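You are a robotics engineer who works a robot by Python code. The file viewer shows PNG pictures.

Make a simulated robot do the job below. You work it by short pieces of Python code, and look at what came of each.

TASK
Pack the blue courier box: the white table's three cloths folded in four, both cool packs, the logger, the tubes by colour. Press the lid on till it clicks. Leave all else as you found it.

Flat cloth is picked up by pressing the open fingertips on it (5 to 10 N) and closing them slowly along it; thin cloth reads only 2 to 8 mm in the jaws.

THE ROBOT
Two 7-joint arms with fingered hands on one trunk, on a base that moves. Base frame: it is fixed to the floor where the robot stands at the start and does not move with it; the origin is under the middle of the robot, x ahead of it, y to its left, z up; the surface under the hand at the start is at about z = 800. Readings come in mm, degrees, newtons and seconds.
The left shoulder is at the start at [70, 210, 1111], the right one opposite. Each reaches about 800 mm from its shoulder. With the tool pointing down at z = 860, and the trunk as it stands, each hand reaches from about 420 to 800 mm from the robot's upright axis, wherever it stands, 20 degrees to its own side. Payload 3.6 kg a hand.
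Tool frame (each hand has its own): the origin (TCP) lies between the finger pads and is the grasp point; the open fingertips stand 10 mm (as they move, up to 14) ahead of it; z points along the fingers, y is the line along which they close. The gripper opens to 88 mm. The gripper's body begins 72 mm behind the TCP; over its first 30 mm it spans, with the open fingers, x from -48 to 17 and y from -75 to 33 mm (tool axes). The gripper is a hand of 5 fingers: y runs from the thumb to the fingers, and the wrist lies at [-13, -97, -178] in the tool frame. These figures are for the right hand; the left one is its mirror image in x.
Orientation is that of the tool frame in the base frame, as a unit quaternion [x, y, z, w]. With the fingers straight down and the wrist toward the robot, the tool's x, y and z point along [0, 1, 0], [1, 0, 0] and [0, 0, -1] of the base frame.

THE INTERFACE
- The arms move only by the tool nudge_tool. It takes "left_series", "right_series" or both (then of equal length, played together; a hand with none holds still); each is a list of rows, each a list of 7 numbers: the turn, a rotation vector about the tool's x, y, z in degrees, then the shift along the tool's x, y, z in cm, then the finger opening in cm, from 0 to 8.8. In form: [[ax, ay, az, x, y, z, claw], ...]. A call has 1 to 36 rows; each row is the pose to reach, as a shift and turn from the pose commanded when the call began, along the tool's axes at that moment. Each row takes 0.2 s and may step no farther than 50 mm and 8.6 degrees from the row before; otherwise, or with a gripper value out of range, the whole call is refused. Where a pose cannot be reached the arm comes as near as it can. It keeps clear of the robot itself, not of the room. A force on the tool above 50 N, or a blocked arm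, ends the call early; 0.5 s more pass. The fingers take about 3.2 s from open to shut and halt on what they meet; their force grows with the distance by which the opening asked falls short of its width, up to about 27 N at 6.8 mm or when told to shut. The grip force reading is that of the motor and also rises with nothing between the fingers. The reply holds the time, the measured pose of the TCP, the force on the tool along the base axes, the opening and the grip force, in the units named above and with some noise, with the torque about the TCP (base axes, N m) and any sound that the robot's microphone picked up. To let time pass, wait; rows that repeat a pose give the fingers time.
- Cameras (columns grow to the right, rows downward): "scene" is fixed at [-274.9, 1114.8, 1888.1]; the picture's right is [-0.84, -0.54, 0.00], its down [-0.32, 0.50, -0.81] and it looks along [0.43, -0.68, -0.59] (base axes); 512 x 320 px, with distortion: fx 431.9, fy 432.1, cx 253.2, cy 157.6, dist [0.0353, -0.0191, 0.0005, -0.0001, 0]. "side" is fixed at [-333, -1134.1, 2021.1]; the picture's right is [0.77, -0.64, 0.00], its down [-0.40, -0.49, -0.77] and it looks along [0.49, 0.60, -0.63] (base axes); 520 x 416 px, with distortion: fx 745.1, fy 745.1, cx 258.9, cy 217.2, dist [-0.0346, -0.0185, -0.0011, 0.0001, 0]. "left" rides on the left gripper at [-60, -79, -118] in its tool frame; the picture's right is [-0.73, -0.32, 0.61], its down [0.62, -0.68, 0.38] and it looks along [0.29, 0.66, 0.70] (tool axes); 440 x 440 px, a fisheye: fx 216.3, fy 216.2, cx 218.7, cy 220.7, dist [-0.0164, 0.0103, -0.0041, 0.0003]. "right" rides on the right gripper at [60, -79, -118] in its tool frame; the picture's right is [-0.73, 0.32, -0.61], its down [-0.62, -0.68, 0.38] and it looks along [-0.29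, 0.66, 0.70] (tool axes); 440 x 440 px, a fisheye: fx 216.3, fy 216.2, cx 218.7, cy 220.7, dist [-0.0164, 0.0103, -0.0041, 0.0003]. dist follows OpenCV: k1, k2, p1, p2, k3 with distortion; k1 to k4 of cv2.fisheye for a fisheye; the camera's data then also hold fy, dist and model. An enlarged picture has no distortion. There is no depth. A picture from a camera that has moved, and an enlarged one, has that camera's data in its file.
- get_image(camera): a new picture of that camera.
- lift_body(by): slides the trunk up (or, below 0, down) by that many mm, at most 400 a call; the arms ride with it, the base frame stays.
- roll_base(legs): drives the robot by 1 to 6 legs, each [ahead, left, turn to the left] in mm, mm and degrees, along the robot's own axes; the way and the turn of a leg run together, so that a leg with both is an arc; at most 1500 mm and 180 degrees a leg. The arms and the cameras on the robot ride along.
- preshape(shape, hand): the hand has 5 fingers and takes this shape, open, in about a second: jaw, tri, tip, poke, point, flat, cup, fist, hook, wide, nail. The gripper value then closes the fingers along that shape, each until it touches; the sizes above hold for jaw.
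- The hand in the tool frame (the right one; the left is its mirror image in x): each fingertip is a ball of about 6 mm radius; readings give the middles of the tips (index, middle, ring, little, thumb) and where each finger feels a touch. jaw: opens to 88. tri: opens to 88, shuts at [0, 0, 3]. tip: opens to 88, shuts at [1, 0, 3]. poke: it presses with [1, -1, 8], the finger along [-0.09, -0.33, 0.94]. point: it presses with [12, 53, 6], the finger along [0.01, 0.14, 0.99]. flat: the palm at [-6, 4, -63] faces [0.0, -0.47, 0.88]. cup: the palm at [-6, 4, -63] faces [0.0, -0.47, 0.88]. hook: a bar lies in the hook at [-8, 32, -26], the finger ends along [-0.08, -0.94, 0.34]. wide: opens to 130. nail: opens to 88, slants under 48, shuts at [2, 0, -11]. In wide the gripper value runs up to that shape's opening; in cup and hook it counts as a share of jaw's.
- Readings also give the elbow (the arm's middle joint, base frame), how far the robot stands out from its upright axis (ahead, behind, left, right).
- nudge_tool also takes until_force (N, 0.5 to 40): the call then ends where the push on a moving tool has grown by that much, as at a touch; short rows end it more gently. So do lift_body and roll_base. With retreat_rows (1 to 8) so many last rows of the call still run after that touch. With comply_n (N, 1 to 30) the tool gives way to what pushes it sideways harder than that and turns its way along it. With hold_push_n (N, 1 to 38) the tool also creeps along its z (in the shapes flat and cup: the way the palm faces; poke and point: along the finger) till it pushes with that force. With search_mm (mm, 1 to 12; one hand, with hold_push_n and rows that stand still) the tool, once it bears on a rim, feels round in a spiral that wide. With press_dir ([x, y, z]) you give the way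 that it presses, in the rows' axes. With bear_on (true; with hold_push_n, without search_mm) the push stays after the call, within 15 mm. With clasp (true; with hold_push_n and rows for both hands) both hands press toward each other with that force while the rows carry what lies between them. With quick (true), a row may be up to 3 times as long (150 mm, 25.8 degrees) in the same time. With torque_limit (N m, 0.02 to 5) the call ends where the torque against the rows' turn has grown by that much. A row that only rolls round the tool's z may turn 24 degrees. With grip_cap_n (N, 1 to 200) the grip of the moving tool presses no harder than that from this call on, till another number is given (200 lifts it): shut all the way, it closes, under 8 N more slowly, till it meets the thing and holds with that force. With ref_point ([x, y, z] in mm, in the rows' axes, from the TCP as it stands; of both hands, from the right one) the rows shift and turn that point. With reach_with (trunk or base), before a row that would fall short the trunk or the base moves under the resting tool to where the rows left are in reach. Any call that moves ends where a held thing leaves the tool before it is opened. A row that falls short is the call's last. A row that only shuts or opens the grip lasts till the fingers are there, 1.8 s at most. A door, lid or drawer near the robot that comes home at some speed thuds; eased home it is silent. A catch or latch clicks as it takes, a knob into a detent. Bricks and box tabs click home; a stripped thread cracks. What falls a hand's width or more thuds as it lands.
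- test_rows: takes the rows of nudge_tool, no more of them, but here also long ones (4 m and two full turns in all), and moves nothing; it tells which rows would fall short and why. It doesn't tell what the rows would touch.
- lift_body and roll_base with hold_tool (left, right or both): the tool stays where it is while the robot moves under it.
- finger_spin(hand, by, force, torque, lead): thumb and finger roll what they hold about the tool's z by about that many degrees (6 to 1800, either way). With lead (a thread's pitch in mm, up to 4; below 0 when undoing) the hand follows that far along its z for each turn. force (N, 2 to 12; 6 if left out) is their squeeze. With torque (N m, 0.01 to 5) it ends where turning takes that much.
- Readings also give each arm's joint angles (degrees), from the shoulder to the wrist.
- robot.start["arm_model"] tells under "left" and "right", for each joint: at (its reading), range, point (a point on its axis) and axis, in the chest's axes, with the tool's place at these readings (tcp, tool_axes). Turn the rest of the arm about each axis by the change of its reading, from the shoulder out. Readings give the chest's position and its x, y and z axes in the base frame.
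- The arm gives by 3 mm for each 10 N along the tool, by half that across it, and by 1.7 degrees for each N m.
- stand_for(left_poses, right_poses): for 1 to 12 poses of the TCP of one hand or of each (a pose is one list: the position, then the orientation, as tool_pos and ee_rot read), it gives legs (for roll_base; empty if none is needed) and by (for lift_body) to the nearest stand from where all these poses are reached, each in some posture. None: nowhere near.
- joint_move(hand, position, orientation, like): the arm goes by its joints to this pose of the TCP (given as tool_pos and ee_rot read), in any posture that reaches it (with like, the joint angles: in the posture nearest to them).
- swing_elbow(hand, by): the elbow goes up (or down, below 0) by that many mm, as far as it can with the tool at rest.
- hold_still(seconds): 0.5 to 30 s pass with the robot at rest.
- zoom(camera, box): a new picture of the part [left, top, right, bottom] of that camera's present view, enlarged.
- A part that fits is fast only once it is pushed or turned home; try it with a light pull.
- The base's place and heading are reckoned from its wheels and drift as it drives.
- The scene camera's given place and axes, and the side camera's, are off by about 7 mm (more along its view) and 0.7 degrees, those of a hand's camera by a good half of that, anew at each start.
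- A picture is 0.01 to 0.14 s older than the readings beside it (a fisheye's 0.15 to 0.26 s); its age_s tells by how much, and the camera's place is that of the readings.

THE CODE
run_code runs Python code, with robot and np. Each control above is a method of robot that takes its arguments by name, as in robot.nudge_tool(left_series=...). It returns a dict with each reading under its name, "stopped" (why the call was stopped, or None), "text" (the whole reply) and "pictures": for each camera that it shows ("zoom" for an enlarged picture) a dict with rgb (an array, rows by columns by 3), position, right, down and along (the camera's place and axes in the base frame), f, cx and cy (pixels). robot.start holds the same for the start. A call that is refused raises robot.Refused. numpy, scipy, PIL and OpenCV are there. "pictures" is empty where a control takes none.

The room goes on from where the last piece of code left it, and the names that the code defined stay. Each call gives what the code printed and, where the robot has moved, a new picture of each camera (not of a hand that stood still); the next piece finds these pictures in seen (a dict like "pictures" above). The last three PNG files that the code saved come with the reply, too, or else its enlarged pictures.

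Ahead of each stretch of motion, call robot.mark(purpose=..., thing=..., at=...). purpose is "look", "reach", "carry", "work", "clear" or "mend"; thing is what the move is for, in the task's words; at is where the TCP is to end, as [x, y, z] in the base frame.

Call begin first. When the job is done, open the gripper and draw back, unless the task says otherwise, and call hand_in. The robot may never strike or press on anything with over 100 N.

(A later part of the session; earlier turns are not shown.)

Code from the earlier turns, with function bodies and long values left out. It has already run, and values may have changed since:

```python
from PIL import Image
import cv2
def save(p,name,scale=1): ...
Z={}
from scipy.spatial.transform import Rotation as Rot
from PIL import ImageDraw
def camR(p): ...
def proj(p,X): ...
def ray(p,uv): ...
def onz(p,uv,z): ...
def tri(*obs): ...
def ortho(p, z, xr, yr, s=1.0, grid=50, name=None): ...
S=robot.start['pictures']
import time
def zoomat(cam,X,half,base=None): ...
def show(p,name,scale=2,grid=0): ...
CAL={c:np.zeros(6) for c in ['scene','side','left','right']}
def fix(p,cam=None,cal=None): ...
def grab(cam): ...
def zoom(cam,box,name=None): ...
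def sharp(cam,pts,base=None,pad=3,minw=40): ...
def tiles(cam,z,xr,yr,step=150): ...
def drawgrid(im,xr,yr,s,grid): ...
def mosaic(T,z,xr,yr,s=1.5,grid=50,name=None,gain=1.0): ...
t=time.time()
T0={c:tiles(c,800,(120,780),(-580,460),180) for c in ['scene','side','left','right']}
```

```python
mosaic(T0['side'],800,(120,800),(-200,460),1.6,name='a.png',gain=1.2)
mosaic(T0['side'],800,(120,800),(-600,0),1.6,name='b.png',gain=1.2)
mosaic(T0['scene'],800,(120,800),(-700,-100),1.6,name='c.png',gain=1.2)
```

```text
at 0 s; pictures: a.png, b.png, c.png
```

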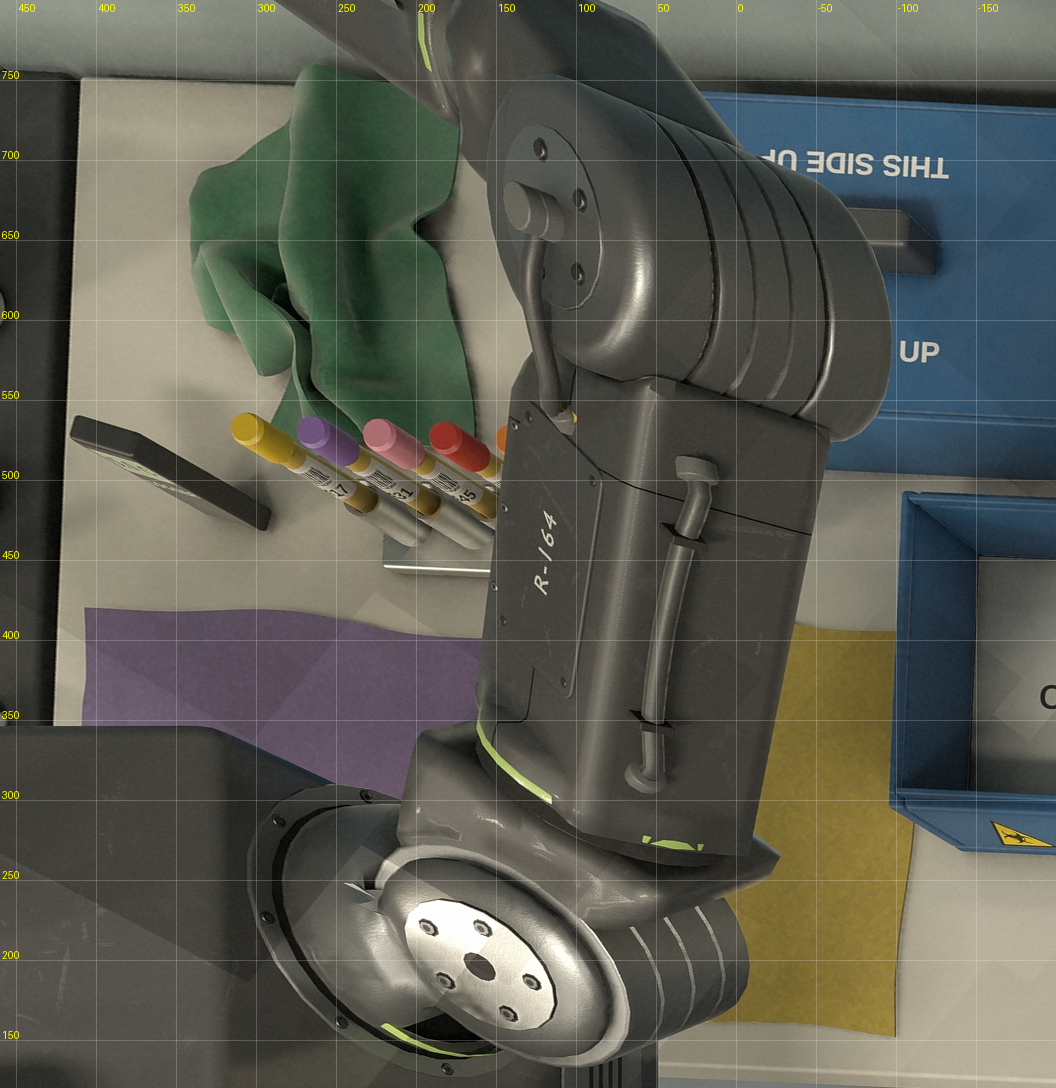

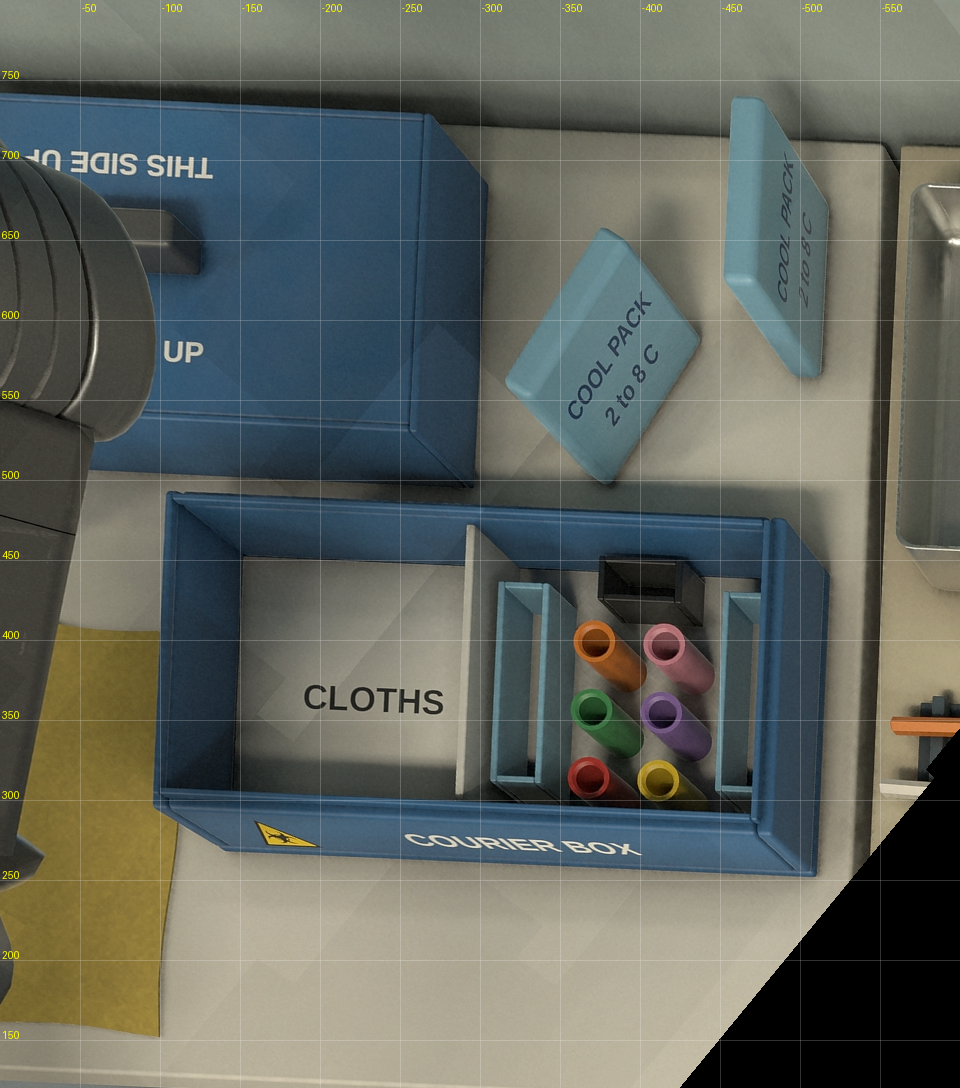

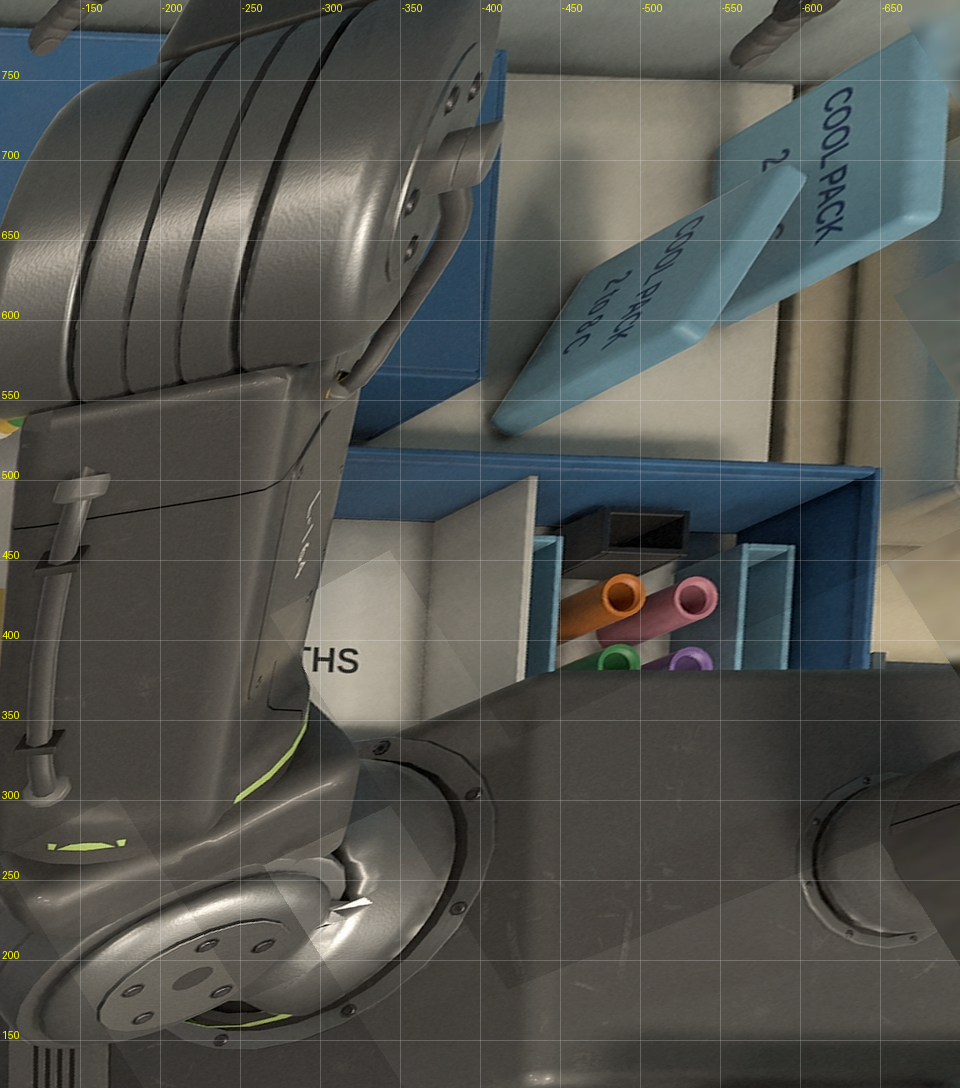

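```python
from scipy.optimize import least_squares
OBS=[]  # (name, cam, rawpicture pose, direction in the camera frame, sigma rad)
def addobs(p,pts,x1,y1,s,z=800,sig=0.7):
    p=fix(p)
    for n,(u,v) in pts.items():
        X=np.array([x1-v/s,y1-u/s,z]); d=X-p['position']; L=np.linalg.norm(d)
        OBS.append((n,p['cam'],{k:p['raw'][k] for k in ('position','right','down','along')},camR(p)@d/L,sig/L))
addobs(T0['scene'][0],dict(pFL=(114.5,569),pFR=(522,598.5),yFL=(547,579),gNR=(522,400),gFR=(506,30),cY=(605,377),cV=(674,380),cP=(743,382),cR=(812,385),rackL=(436,524),rackR=(810,540),lidFL=(765,23),tabFL=(108,25)),800,460,1.6,sig=1.0)
addobs(T0['scene'][0],dict(sO=(623,594),sP=(696,596),div=(533,477),tabFR=(793,86),lidFR=(505,50),lidNR=(481,380)),800,-100,1.6,sig=1.2)
addobs(T0['left'][0],dict(pFL=(86,616.5),pFR=(485,646),yFL=(507.5,629),gNR=(476.5,457),gFR=(461,99.5),cY=(405,541),cV=(484,544),cP=(563,547),cR=(641,551),cO=(720,554),cG=(798,557),rackL=(392,580),rackR=(757,596),lidFL=(649,114)),800,460,1.6)
addobs(T0['right'][0],dict(gNR=(191,394),gFR=(178.5,75.5),cG=(356,499),rackR=(437,519),yFR=(573,557.5),sO=(1022,619),sP=(1088,622),sG=(1019,683),sV=(1085,686),lidFL=(287,88),lidNR=(878,428),lidFR=(892,122),tabFR=(1185,135),div=(927,522)),800,300,1.4,sig=1.0)
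addobs(T0['side'][0],dict(pFL=(84.5,607.5),cY=(247,429),cV=(313,432),cP=(380,435),cR=(446,437),rackL=(385,566),tabFL=(81,78)),800,460,1.6,sig=1.0)
addobs(T0['side'][0],dict(sO=(595,641),sP=(664,644),sG=(592,709),sV=(662,713),div=(471,526),lidFR=(429,114),lidNR=(414,429),tabFR=(883,144)),800,0,1.6,sig=1.0)
ONTAB=['pFL','pFR','yFL','yFR','gNR','gFR','tabFL','tabFR']
def bundle(verbose=True):
    names=sorted({o[0] for o in OBS}); cams=list(CAL)
    def unpack(v): return {c:v[6*i:6*i+6]*np.array([1e-3]*3+[1]*3) for i,c in enumerate(cams)}, v[24], dict(zip(names,v[25:].reshape(-1,3)))
    def res(v):
        cal,zt,P=unpack(v); r=[]
        for n,c,raw,d,sg in OBS:
            q=fix(raw,c,cal); e=camR(q)@(P[n]-q['position']); e/=np.linalg.norm(e); r+=list(np.cross(e,d)/sg)
        for c in cams:
            k=1 if c in('scene','side') else .55
            r+=list(cal[c][:3]/np.radians(.5*k))+list(cal[c][3:]/(6*k))
        for n in ONTAB:
            if n in P: r.append((P[n][2]-zt-(0 if n.startswith('tab') else 1.5))/1.0)
        r.append((zt-800)/10)
        return np.array(r)
    P0=[]
    for n in names:
        o=[x for x in OBS if x[0]==n][0]; q=fix(o[2],o[1]); d=o[3]@camR(q); P0+=list(q['position']+d*(810-q['position'][2])/d[2])
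    s=least_squares(res,np.r_[np.zeros(24),800,P0],loss='soft_l1')
    cal,zt,P=unpack(s.x); CAL.update(cal)
    if verbose:
        for c in cams: print(c,np.degrees(cal[c][:3]).round(2).tolist(),cal[c][3:])
        print('table',zt,'cost',s.cost)
        r=s.fun[:3*len(OBS)].reshape(-1,3)
        for n in names: print(n,P[n],[(o[1],round(float(np.linalg.norm(e)),1)) for o,e in zip(OBS,r) if o[0]==n])
    return P,zt
P,ZT=bundle()
```

```text
scene [-0.75, 0.28, -0.29] [ 2.5  1.5 -1.6]
side [0.02, -0.03, 0.11] [-1.   3.   2.3]
left [0.2, 0.13, -0.08] [-2.3 -3.  -1.3]
right [0.01, 0.14, -0.23] [-1.1  0.7  1. ]
table 798.2405510452741 cost 8.340335630695904
cG [453.6   2.6 893.4] [('left', 0.3), ('right', 0.3)]
cO [456.4 -13.  746.5] [('left', 0.0)]
cP [458.8 116.6 893.7] [('scene', 0.2), ('left', 0.1), ('side', 0.3)]
cR [456.9  78.7 893.9] [('scene', 0.2), ('left', 0.3), ('side', 0.5)]
cV [460.4 154.8 893.8] [('scene', 0.3), ('left', 0.3), ('side', 0.3)]
cY [462.  193.  893.6] [('scene', 0.7), ('left', 0.5), ('side', 0.3)]
div [ 435.1 -328.5  848.4] [('scene', 0.1), ('right', 0.1), ('side', 0.2)]
gFR [743.3 169.4 799.9] [('scene', 0.1), ('left', 0.1), ('right', 0.2)]
gNR [517.4 159.7 800.5] [('scene', 1.5), ('left', 0.6), ('right', 0.2)]
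lidFL [698.3  63.5 850.9] [('scene', 0.1), ('left', 0.1), ('right', 0.1)]
lidFR [ 679.9 -305.1  850.4] [('scene', 0.3), ('right', 0.2), ('side', 0.0)]
lidNR [ 492.  -296.3  850.3] [('scene', 1.4), ('right', 1.0), ('side', 0.5)]
pFL [417.4 405.8 799.8] [('scene', 0.5), ('left', 0.2), ('side', 0.2)]
pFR [398.1 155.  799.4] [('scene', 0.4), ('left', 0.2)]
rackL [440.2 212.8 804.5] [('scene', 0.0), ('left', 0.1), ('side', 0.1)]
rackR [429.7 -15.3 803.8] [('scene', 0.3), ('left', 0.1), ('right', 0.2)]
sG [ 331.3 -394.5  838.4] [('right', 0.1), ('side', 0.1)]
sO [ 372.4 -396.2  838.5] [('scene', 0.5), ('right', 0.4), ('side', 0.2)]
sP [ 370.5 -438.   838.8] [('scene', 0.6), ('right', 0.3), ('side', 0.3)]
sV [ 329.2 -436.7  838.2] [('right', 0.1), ('side', 0.1)]
tabFL [750.  410.8 797.8] [('scene', 0.3), ('side', 0.6)]
tabFR [ 706.  -551.2  798. ] [('scene', 0.5), ('right', 0.6), ('side', 0.2)]
yFL [409.1 140.8 799.9] [('scene', 0.2), ('left', 0.1)]
yFR [ 402.1 -110.9  799.7] [('right', 0.0)]
at 0 s; pictures: none, as the robot has not moved
```

```python
AM=robot.start['arm_model']
R0=np.array([[0,1,0],[1,0,0],[0,0,-1.]]).T
def ori(yaw=0,pitch=0,roll=0):
    # pitch>0: fingers point forward (toward tool y), wrist sinks; roll about tool y
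    return Rot.from_euler('z',yaw,degrees=True).as_matrix()@R0@Rot.from_euler('x',-pitch,degrees=True).as_matrix()@Rot.from_euler('y',roll,degrees=True).as_matrix()
def fk(h,q,full=False):
    m=AM[h]; R=np.eye(3); t=np.zeros(3); ax=[];pt=[]
    for i in range(7):
        a=R@np.array(m['axis'][i]); p=R@np.array(m['point'][i])+t; a/=np.linalg.norm(a); ax.append(a); pt.append(p)
        Ri=Rot.from_rotvec(a*np.radians(q[i]-m['at'][i])).as_matrix(); R=Ri@R; t=Ri@(t-p)+p
    tcp=R@np.array(m['tcp'])+t; Rt=R@np.array(m['tool_axes']).T
    return (tcp,Rt,np.array(ax),np.array(pt)) if full else (tcp,Rt)
def ik(h,pos,Rt,stand,q0=None,it=80):
    # stand=(x,y,heading,chest z)
    Rb=Rot.from_euler('z',stand[2],degrees=True).as_matrix()
    p=Rb.T@(np.array(pos,float)-np.array([stand[0],stand[1],stand[3]]))-np.array([4,0,0]); Rg=Rb.T@Rt
    rg=np.array(AM[h]['range']); q=np.array(q0 if q0 is not None else AM[h]['at'],float)
    for k in range(it):
        t,R,ax,pt=fk(h,q,True)
        e=np.r_[p-t,200*Rot.from_matrix(Rg@R.T).as_rotvec()]
        J=np.r_[np.cross(ax,t-pt).T,200*ax.T]
        Ji=J.T@np.linalg.inv(J@J.T+100*np.eye(6))
        g=np.exp(-(q-rg[:,0])/12)-np.exp(-(rg[:,1]-q)/12)
        N=np.eye(7)-np.linalg.pinv(J)@J
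        dq=np.degrees(Ji@e)+(N@g)*(8 if k<it-12 else 0)
        dq*=min(1,10/max(abs(dq).max(),1e-9)); q=np.clip(q+dq,rg[:,0],rg[:,1])
    return q,float(np.linalg.norm(e)),float(np.minimum(q-rg[:,0],rg[:,1]-q).min()),pt[3]
print(ori(0,20).round(2).tolist())
for cz in (1110,1200,1280):
  for yaw in (0,45,90):
    out=[]
    for x in (300,350,400,450,500,600,700,750):
        q,e,m,el=ik('right',[x,-100,808],ori(yaw),(0,0,0,cz),it=50); out.append(f'{x}:{m:.0f}' if e<3 else f'{x}:X{e:.0f}')
    print(cz,yaw,out)
mosaic(T0['scene'],799,(100,540),(-130,520),1.7,name='a.png',gain=1.2)
```

```text
[[0.0, 0.94, 0.34], [1.0, 0.0, 0.0], [0.0, 0.34, -0.94]]
1110 0 ['300:X146', '350:X91', '400:X66', '450:X65', '500:X77', '600:X137', '700:X236', '750:X297']
1110 45 ['300:X58', '350:0', '400:0', '450:0', '500:X24', '600:X115', '700:X242', '750:X314']
1110 90 ['300:2', '350:1', '400:X10', '450:X32', '500:X69', '600:X184', '700:X323', '750:X396']
1200 0 ['300:X207', '350:X199', '400:X180', '450:X175', '500:X183', '600:X232', '700:X316', '750:X369']
1200 45 ['300:X145', '350:X123', '400:X117', '450:X125', '500:X148', '600:X218', '700:X329', '750:X388']
1200 90 ['300:X118', '350:X113', '400:X108', '450:X151', '500:X183', '600:X274', '700:X388', '750:X451']
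1280 0 ['300:X292', '350:X296', '400:X288', '450:X281', '500:X286', '600:X325', '700:X398', '750:X444']
1280 45 ['300:X263', '350:X242', '400:X234', '450:X239', '500:X257', '600:X329', '700:X416', '750:X466']
1280 90 ['300:X227', '350:X240', '400:X226', '450:X238', '500:X289', '600:X360', '700:X456', '750:X510']
at 0 s; pictures: a.png
```

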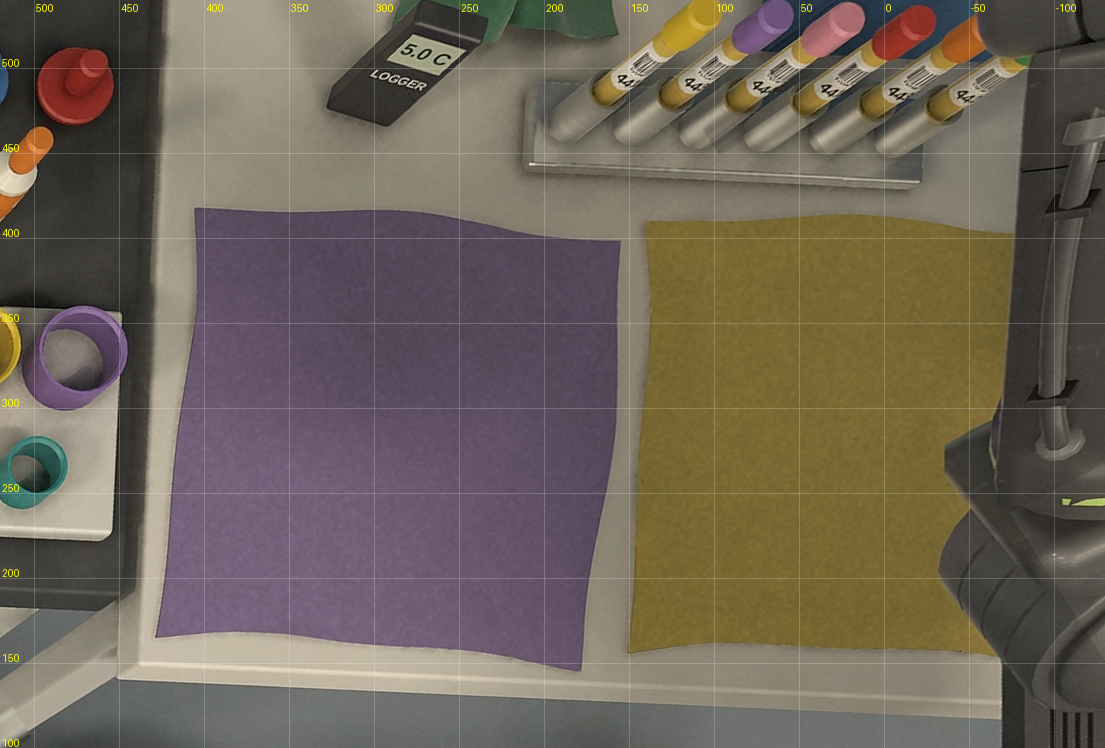

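```python
LAST=robot.start
def pose(h,r=None):
    r=r or LAST
    return np.array(r[h+'_tool_pos'],float),Rot.from_quat(r[h+'_ee_rot']).as_matrix()
def row(p0,Ra,p,Rb,g):
    return [*np.degrees(Rot.from_matrix(Ra.T@Rb).as_rotvec()),*(Ra.T@(np.array(p,float)-p0)/10),g/10]
p0,Ra=pose('right')
for tgt in ([450,-100,808],[560,-170,860],[700,-100,808]):
    r=robot.test_rows(right_series=[row(p0,Ra,tgt,ori(),60)]); print(r['text'])
print(robot.stand_for(left_poses=[[*p,*Rot.from_matrix(ori()).as_quat()] for p in ([385,110,808],[160,120,808])],right_poses=[[*p,*Rot.from_matrix(ori()).as_quat()] for p in ([385,-80,808],[160,-70,808])])['text'])
```

```text
right hand would fall short: row 1 (row 1: joint 1, 2 at its end (1 is at the shoulder); short by 50.0 mm and 0.0 degrees; another posture of the arm reaches the last pose; with reach_with the robot looks for a place from which the rows are in reach)
right fingertips at the last pose, as now bent (base frame): [[498.0, -95.0, 807.0], [499.0, -109.0, 806.0], [499.0, -123.0, 809.0], [497.0, -136.0, 825.0], [399.0, -100.0, 808.0]]
every row is in reach
right fingertips at the last pose, as now bent (base frame): [[608.0, -165.0, 859.0], [609.0, -179.0, 858.0], [609.0, -193.0, 861.0], [607.0, -206.0, 877.0], [509.0, -170.0, 860.0]]
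right hand would fall short: row 1 (row 1: joint 1, 2 at its end (1 is at the shoulder); short by 165.0 mm and 0.0 degrees; another posture of the arm reaches the last pose; with reach_with the robot looks for a place from which the rows are in reach)
right fingertips at the last pose, as now bent (base frame): [[748.0, -95.0, 807.0], [749.0, -109.0, 806.0], [749.0, -123.0, 809.0], [747.0, -136.0, 825.0], [649.0, -100.0, 808.0]]
legs: []
by: 200.0
at 0 s; pictures: scene, side
```

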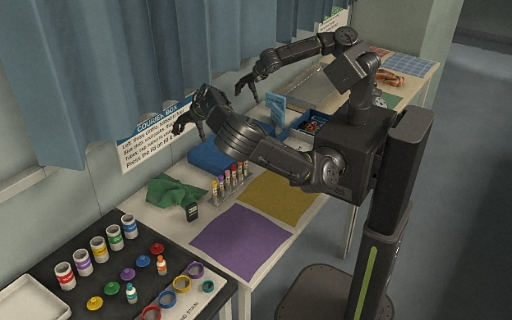

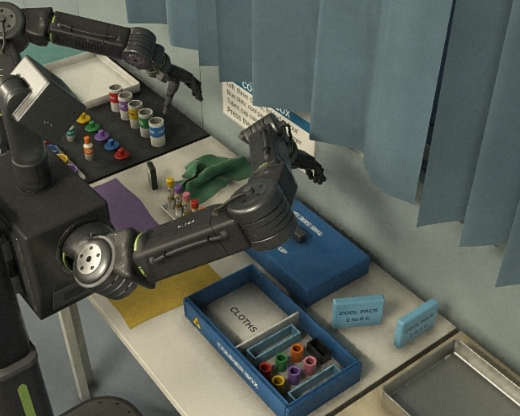

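```python
def _rod(a,th):
    K=np.array([[0,-a[2],a[1]],[a[2],0,-a[0]],[-a[1],a[0],0]]); return np.eye(3)+np.sin(th)*K+(1-np.cos(th))*K@K
AMn={h:dict(ax=np.array(AM[h]['axis'])/np.linalg.norm(AM[h]['axis'],axis=1)[:,None],pt=np.array(AM[h]['point']),at=np.array(AM[h]['at']),tcp=np.array(AM[h]['tcp']),Rt=np.array(AM[h]['tool_axes']).T,rg=np.array(AM[h]['range'])) for h in AM}
def fk(h,q,full=False):
    m=AMn[h]; R=np.eye(3); t=np.zeros(3); ax=np.zeros((7,3));pt=np.zeros((7,3)); dq=np.radians(np.array(q)-m['at'])
    for i in range(7):
        a=R@m['ax'][i]; p=R@m['pt'][i]+t; ax[i]=a; pt[i]=p
        Ri=_rod(a,dq[i]); R=Ri@R; t=Ri@(t-p)+p
    tcp=R@m['tcp']+t; Rt=R@m['Rt']
    return (tcp,Rt,ax,pt) if full else (tcp,Rt)
def ik(h,pos,Rt,stand,q0,it=60,center=8):
    Rb=Rot.from_euler('z',stand[2],degrees=True).as_matrix()
    p=Rb.T@(np.array(pos,float)-np.array([stand[0],stand[1],stand[3]]))-np.array([4,0,0]); Rg=Rb.T@Rt
    rg=AMn[h]['rg']; q=np.array(q0,float)
    for k in range(it):
        t,R,ax,pt=fk(h,q,True)
        e=np.r_[p-t,200*cv2.Rodrigues(Rg@R.T)[0].ravel()]
        J=np.r_[np.cross(ax,t-pt).T,200*ax.T]
        free=np.ones(7)
        for _ in range(2):
            Jf=J*free; Ji=Jf.T@np.linalg.inv(Jf@Jf.T+100*np.eye(6))
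            g=(np.exp(-(q-rg[:,0])/15)-np.exp(-(rg[:,1]-q)/15))*free
            dq=np.degrees(Ji@e)+((g-Ji@(Jf@g))*center if k<it-8 else 0)
            hit=((q<=rg[:,0]+1e-6)&(dq<0))|((q>=rg[:,1]-1e-6)&(dq>0))
            if not hit.any(): break
            free[hit]=0
        dq*=min(1,12/max(abs(dq).max(),1e-9)); q=np.clip(q+dq,rg[:,0],rg[:,1])
    return q,float(np.linalg.norm(e)),float(np.minimum(q-rg[:,0],rg[:,1]-q).min()),Rb@pt[3]+np.array([stand[0],stand[1],stand[3]])
QB=[30,50,-40,90,70,-30,40]
for cz in (1110,1200,1300,1380):
  for yaw in (0,45,90):
    out=[]
    for x in (150,200,250,300,350,400,450,500,600,700):
        q,e,m,el=ik('right',[x,-100,808],ori(yaw),(0,0,0,cz),QB); out.append(f'{x}:{m:.0f}' if e<3 else f'{x}:X{e:.0f}')
        if x==400: keep=(q.round(),el.round())
    print(cz,yaw,' '.join(out),*keep)
```

```text
1110 0 150:X62 200:X68 250:X53 300:X30 350:0 400:6 450:10 500:12 600:16 700:23 [ 100.   33. -129.  135.   33.  -75.  119.] [ 335. -361. 1137.]
1110 45 150:X99 200:X86 250:X56 300:X23 350:3 400:12 450:23 500:29 600:32 700:30 [ 53.  56. -76. 132.  44. -58.  34.] [ 227. -449.  998.]
1110 90 150:X66 200:X39 250:X9 300:7 350:17 400:27 450:26 500:24 600:17 700:X43 [ 61.  54. -79. 117.  89. -54. -35.] [ 249. -440. 1016.]
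1200 0 150:X4 200:0 250:2 300:6 350:4 400:2 450:3 500:8 600:19 700:31 [  63.   41. -108.  124.   14.  -79.  101.] [ 287. -389. 1080.]
1200 45 150:X21 200:X12 250:1 300:7 350:15 400:23 450:32 500:35 600:38 700:X10 [ 34.  51. -69. 121.  33. -51.  26.] [ 196. -431. 1028.]
1200 90 150:X6 200:4 250:10 300:18 350:27 400:31 450:29 500:27 600:17 700:X63 [ 47.  49. -76. 107.  83. -50. -44.] [ 235. -423. 1053.]
1300 0 150:19 200:20 250:19 300:16 350:14 400:14 450:16 500:20 600:32 700:X29 [  6.  28. -51. 107.  -9. -67.  60.] [ 114. -336. 1023.]
1300 45 150:16 200:18 250:21 300:26 350:32 400:40 450:43 500:45 600:43 700:X58 [ 22.  43. -65. 104.  27. -40.  18.] [ 169. -399. 1079.]
1300 90 150:19 200:23 250:28 300:35 350:38 400:36 450:33 500:29 600:X24 700:X100 [ 36.  41. -73.  90.  82. -45. -58.] [ 220. -389. 1102.]
1380 0 150:30 200:30 250:29 300:28 350:28 400:28 450:31 500:35 600:26 700:X65 [  4.  22. -51.  89. -16. -53.  63.] [ 106. -307. 1090.]
1380 45 150:35 200:37 250:40 300:44 350:51 400:52 450:54 500:48 600:X17 700:X108 [ 17.  34. -64.  85.  28. -29.   9.] [ 160. -362. 1129.]
1380 90 150:38 200:41 250:47 300:45 350:42 400:38 450:34 500:28 600:X63 700:X134 [ 29.  31. -69.  71.  86. -43. -75.] [ 212. -345. 1144.]
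at 0 s; pictures: none, as the robot has not moved
```

```python
a=zoom('scene',[200,180,440,320]); b=zoom('side',[0,280,180,416]); show(a,'a.png',2,50); show(b,'b.png',2,50)
c=zoom('scene',[100,0,420,200]); show(c,'c.png',2,50)
Z['base_sc']=a; Z['base_si']=b; Z['up']=c
```

```text
at 0 s; pictures: a.png, b.png, c.png
```

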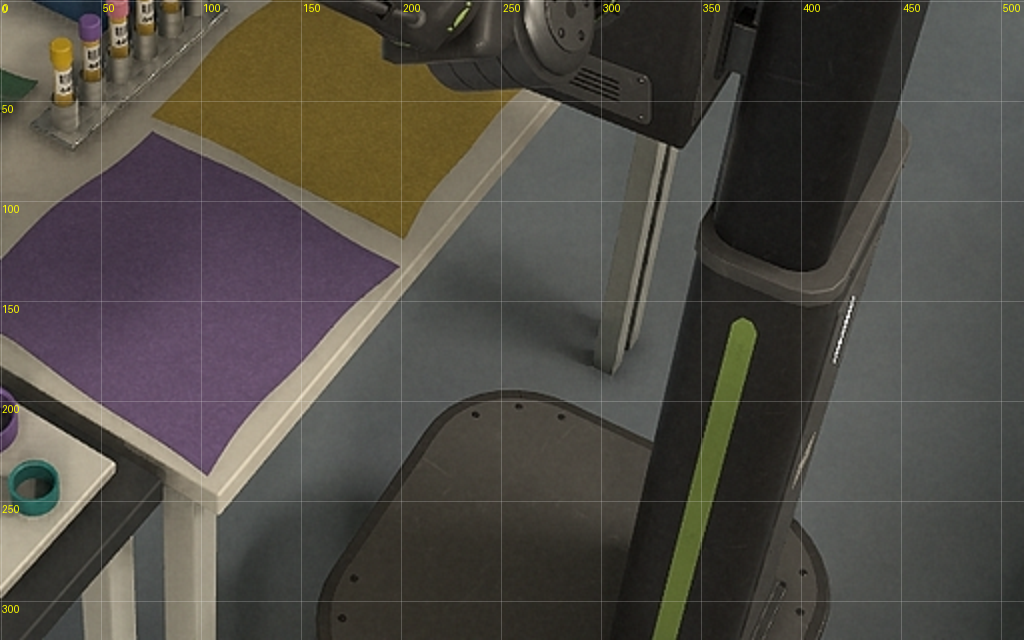

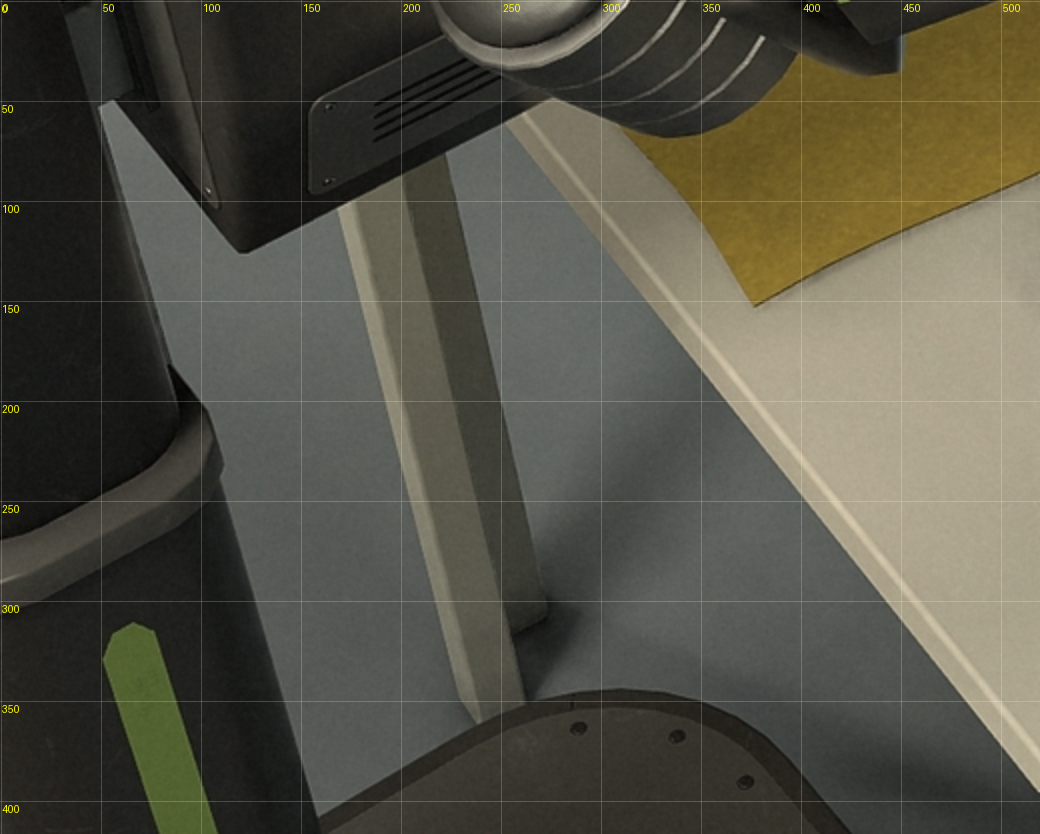

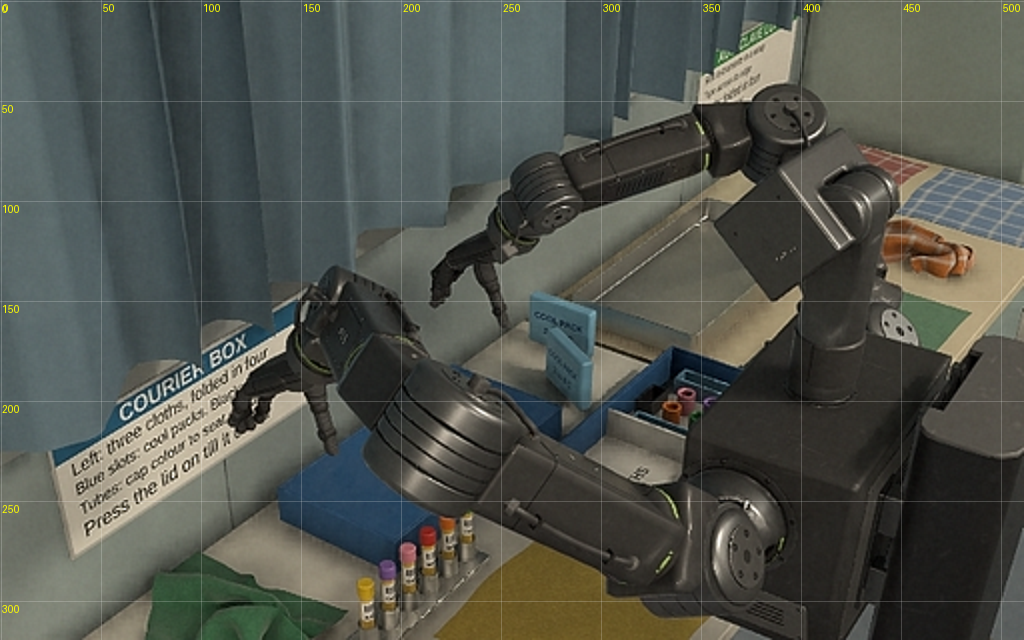

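```python
print('right leg foot',onz(Z['base_sc'],(305,187),0),'left leg foot',onz(Z['base_si'],(240,361),0),onz(Z['base_si'],(273,305),0))
for z in (150,200,250,300):
    print(z,[onz(Z['base_sc'],uv,z).round()[:2].tolist() for uv in ((170,280),(205,222),(300,209),(325,220),(413,300))],[onz(Z['base_si'],uv,z).round()[:2].tolist() for uv in ((160,407),(240,360),(400,388),(424,416))])
# curtain: hem points seen in scene and left camera
L0=fix(T0['left'][0]); SC=fix(T0['scene'][0]); SI=fix(T0['side'][0]); RI=fix(T0['right'][0])
def epi(pa,uv,pb,xs=(600,630,660,690,720,745)):
    o,d=ray(pa,uv); 
    for x in xs:
        X=o+d*(x-o[0])/d[0]; print(X.round(),proj(pb,X)[0])
epi(L0,(204,106),Z['up'])
```

```text
right leg foot [ 137.1 -489.3   -0. ] left leg foot [175.8 405.9   0. ] [245.4 452.3   0. ]
150 [[249.0, 34.0], [257.0, -143.0], [88.0, -295.0], [27.0, -297.0], [-210.0, -202.0]] [[45.0, 293.0], [139.0, 293.0], [251.0, 154.0], [251.0, 108.0]]
200 [[234.0, 65.0], [242.0, -106.0], [78.0, -254.0], [18.0, -256.0], [-212.0, -164.0]] [[35.0, 255.0], [126.0, 254.0], [235.0, 119.0], [236.0, 75.0]]
250 [[219.0, 96.0], [226.0, -70.0], [67.0, -214.0], [10.0, -216.0], [-214.0, -126.0]] [[25.0, 216.0], [113.0, 216.0], [219.0, 85.0], [220.0, 42.0]]
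300 [[204.0, 127.0], [211.0, -34.0], [57.0, -173.0], [1.0, -175.0], [-216.0, -88.0]] [[14.0, 178.0], [101.0, 178.0], [204.0, 50.0], [204.0, 8.0]]
[ 600.  149. 1142.] [137.3 167.9]
[ 630.  148. 1131.] [127.2 168.7]
[ 660.  147. 1119.] [117.3 169.4]
[ 690.  146. 1107.] [107.7 170.2]
[ 720.  146. 1095.] [ 98.3 170.9]
[ 745.  145. 1086.] [ 90.7 171.5]
at 0 s; pictures: none, as the robot has not moved
```

```python
K=[('left',[385,115,808],0),('left',[165,125,808],0),('right',[380,-85,808],0),('right',[165,-75,808],0),('left',[275,120,930],0),('right',[275,-80,930],0),
   ('left',[390,385,808],0),('left',[175,400,808],0),('right',[375,180,808],0),('right',[160,200,808],0),('right',[275,190,930],0),
   ('right',[215,120,808],90),('right',[215,-85,808],90),('right',[225,395,808],90),('right',[225,190,808],90),('right',[225,300,930],90),('right',[360,-245,830],45),('right',[360,-245,1000],45),
   ('right',[535,180,808],90),('left',[540,275,808],-90)]
def ev(stand,K=K):
    out=[]
    for h,p,yaw in K:
        q,e,m,el=ik(h,p,ori(yaw),stand,QB,it=40); out.append(f'{m:3.0f}' if e<3 else f'X{min(e,99):2.0f}')
    print(stand,' '.join(out))
for st in [(-150,150,0,1300),(-150,150,0,1350),(-120,200,0,1350),(-60,120,0,1350),(-60,120,0,1390),(0,100,0,1380),(-60,120,10,1350),(-60,120,20,1350),(0,0,20,1380)]: ev(st)
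```

```text
(-150, 150, 0, 1300)  19  10  35  24   7  15  35  25  18  10   0  37  30   7  37  30  35  26 X99 X90
(-150, 150, 0, 1350)  20  16  42  35   4  20  43  36  23  16   4  40  31 X 6  42  31  34  30 X99 X99
(-120, 200, 0, 1350)  14  15  46  34   4  22  36  32  25  18   5  40  30  16  41  31  30  29 X98 X96
(-60, 120, 0, 1350)  20  20  34  29   8  12  41  29  18  17   7  42  42   1  41  28  49  39 X65 X48
(-60, 120, 0, 1390)  28  25  41  35   8  19  48  30  20  21   9  46  42 X16  40  27  47  44 X92 X67
(0, 100, 0, 1380)  23  26  35  26  11  11  47  16  20  19  11  44  44 X14  40  24  58  29 X51 X23
(-60, 120, 10, 1350)  23  21  35  25   7   8  41  33  15  15   7  41  42  13  43  27  49  29 X38 X73
(-60, 120, 20, 1350)  14  23  36  17   6   5  42  36  12  14   7  37  40  24  43  25  24  29 X 9 X99
(0, 0, 20, 1380)  33  37  25  24   9  10  56  45  13   5   3  44  37 X36  36  23  31  12 X26 X84
at 0 s; pictures: none, as the robot has not moved
```

```python
from scipy.interpolate import PchipInterpolator
def ypr(R):
    a=Rot.from_matrix(R@R0.T).as_euler('ZYX',degrees=True); return np.array([a[0],-a[1],a[2]])
GRIP={'left':88.,'right':88.}
def st(h):
    p,R=pose(h); return np.r_[p,ypr(R),GRIP[h]]
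def rep(r,hands=('left','right')):
    global LAST; LAST=r
    print('t',r['time'],'stopped:',r['stopped'],'base',r['robot x, y, heading'],'chest',r['chest position'][2])
    for h in hands:
        print(' ',h,np.array(r[h+'_tool_pos']),'ypr',ypr(pose(h)[1]),'F',r[h+'_contact_force'],'w',r[h+'_gripper_width'],'gf',r[h+'_grip_force'],'q',np.round(r[h+'_joint angles']).astype(int).tolist())
    known=('time','left_','right_','trunk travel','robot x','stands out','chest ')
    for l in r['text'].split('\n'):
        if l.strip() and (not l.startswith(known) or 'touch' in l or 'mean' in l): print('  >',l)
    return r
def W(h,way):
    # waypoints [x,y,z,yaw,pitch,roll,grip]; None or missing = as before
    out=[st(h)]
    for w in way:
        v=out[-1].copy()
        for i,a in enumerate(w):
            if a is not None: v[i]=a
        out.append(v)
    return np.array(out)
def plan(ways,v=38,wv=7,gv=5.5,ease=2.0):
    Ws={h:W(h,w) for h,w in ways.items() if w}
    cost=np.max([np.max([np.linalg.norm(np.diff(A[:,:3],axis=0),axis=1)/v,np.linalg.norm(np.diff(A[:,3:6],axis=0),axis=1)/wv,abs(np.diff(A[:,6]))/gv],axis=0) for A in Ws.values()],axis=0)
    s=np.r_[0,np.cumsum(np.maximum(cost,.05))]; L=s[-1]
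    n=max(int(np.ceil(L+ease)),1)
    while True:
        k=np.arange(n)+.5; sp=np.minimum(1,np.minimum(k,n-k)/max(ease,1e-3)+.12); u=np.cumsum(sp)/sp.sum()*L
        out={h:PchipInterpolator(s,A)(np.minimum(u,L)) for h,A in Ws.items()}
        ok=True
        for h,A in out.items():
            B=np.r_[Ws[h][:1],A]
            if np.linalg.norm(np.diff(B[:,:3],axis=0),axis=1).max()>48: ok=False
            Rs=Rot.from_matrix([ori(*b[3:6]) for b in B])
            if np.degrees((Rs[1:]*Rs[:-1].inv()).magnitude()).max()>8.4: ok=False
        if ok: return out
        n+=1
def torows(h,A):
    p0,Ra=pose(h); return [[float(x) for x in row(p0,Ra,a[:3],ori(*a[3:6]),np.clip(a[6],0,130))] for a in A]
def run(tr,test=False,hold=0,**kw):
    tr={h:np.r_[A,np.repeat(A[-1:],hold,0)] for h,A in tr.items()}
    args={h+'_series':torows(h,A) for h,A in tr.items()}
    if test:
        r=robot.test_rows(**args); print(len(next(iter(tr.values()))),'rows:',[l for l in r['text'].split('\n') if 'fingertips' not in l]); return r
    r=robot.nudge_tool(**args,**kw)
    for h,A in tr.items(): GRIP[h]=float(A[-1,6])
    return rep(r,list(tr))
def go(left=None,right=None,v=38,wv=7,gv=5.5,ease=2.0,test=False,hold=0,check=True,**kw):
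    tr=plan({'left':left,'right':right},v,wv,gv,ease)
    if check and not test:
        r=robot.test_rows(**{h+'_series':torows(h,A) for h,A in tr.items()})
        if 'fall short' in r['text']: print(r['text']); raise RuntimeError('short')
    return run(tr,test,hold,**kw)
def mark(purpose,thing,at): robot.mark(purpose=purpose,thing=thing,at=[float(a) for a in at[:3]])
def quat(*a): return Rot.from_matrix(ori(*a)).as_quat().tolist()
mark('reach','yellow cloth',[375,-80,1000])
rep(robot.roll_base(legs=[[-130,165,0]]))
rep(robot.lift_body(by=230))
```

```text
t 2.1 stopped: None base [-127.4, 165.5, 0.1] chest 1110.6
  left [ 402.1  374.8 1079.2] ypr [-0.2 -0.1  0.1] F [0.1, 0.0, 0.3] w 87.8 gf 0.1 q [-30, 136, 40, 111, 96, -53, 58]
  right [ 431.4   -9.1 1037.2] ypr [-0.4 -0.   0. ] F [0.5, 0.2, -0.2] w 87.8 gf 0.0 q [-51, 137, 59, 106, 82, -61, 65]
t 5.5 stopped: None base [-127.5, 165.5, -0.0] chest 1340.4
  left [ 403.6  374.  1308.3] ypr [-0.2 -0.2  0.2] F [0.0, -0.3, -0.3] w 87.8 gf 0.0 q [-29, 136, 40, 111, 96, -53, 57]
  right [ 432.6   -9.9 1265.9] ypr [-0.4 -0.2 -0. ] F [0.0, 0.1, -0.8] w 87.8 gf 0.1 q [-51, 137, 59, 106, 82, -61, 65]
at 5 s; pictures: scene, right, left, side
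```

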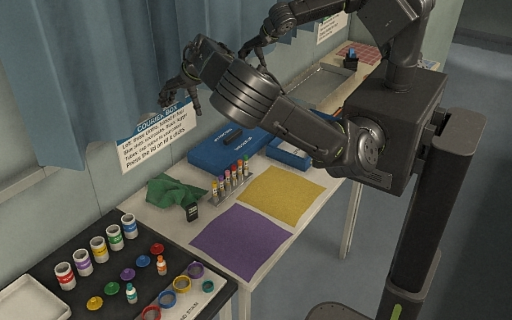

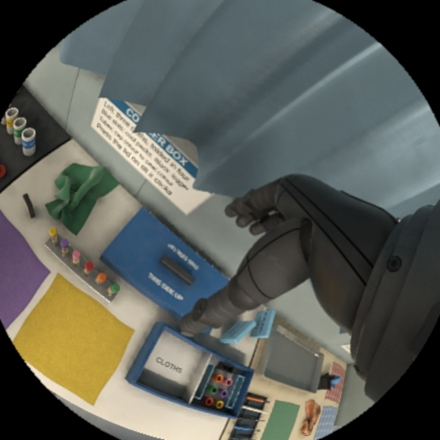

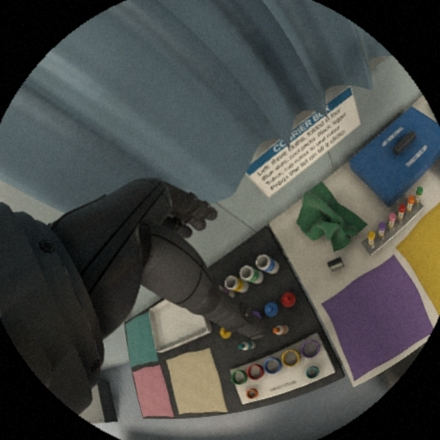

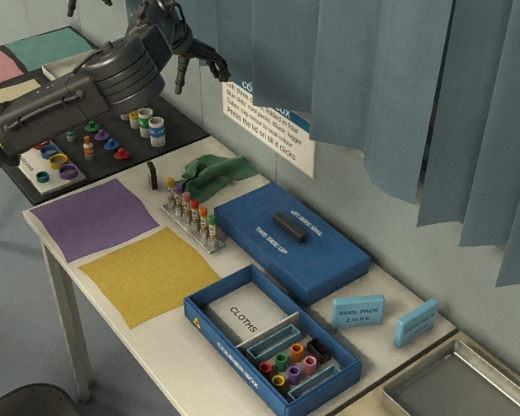

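```python
T1={c:tiles(c,800,(120,780),(-580,460),180) for c in ['scene','side','left','right']}
mosaic(T1['left'],799,(120,800),(-200,460),1.6,name='a.png',gain=1.2)
mosaic(T1['right'],799,(120,800),(-200,460),1.6,name='b.png',gain=1.2)
mosaic(T1['right'],799,(120,800),(-640,0),1.6,name='c.png',gain=1.2)
```

```text
at 5 s; pictures: a.png, b.png, c.png
```

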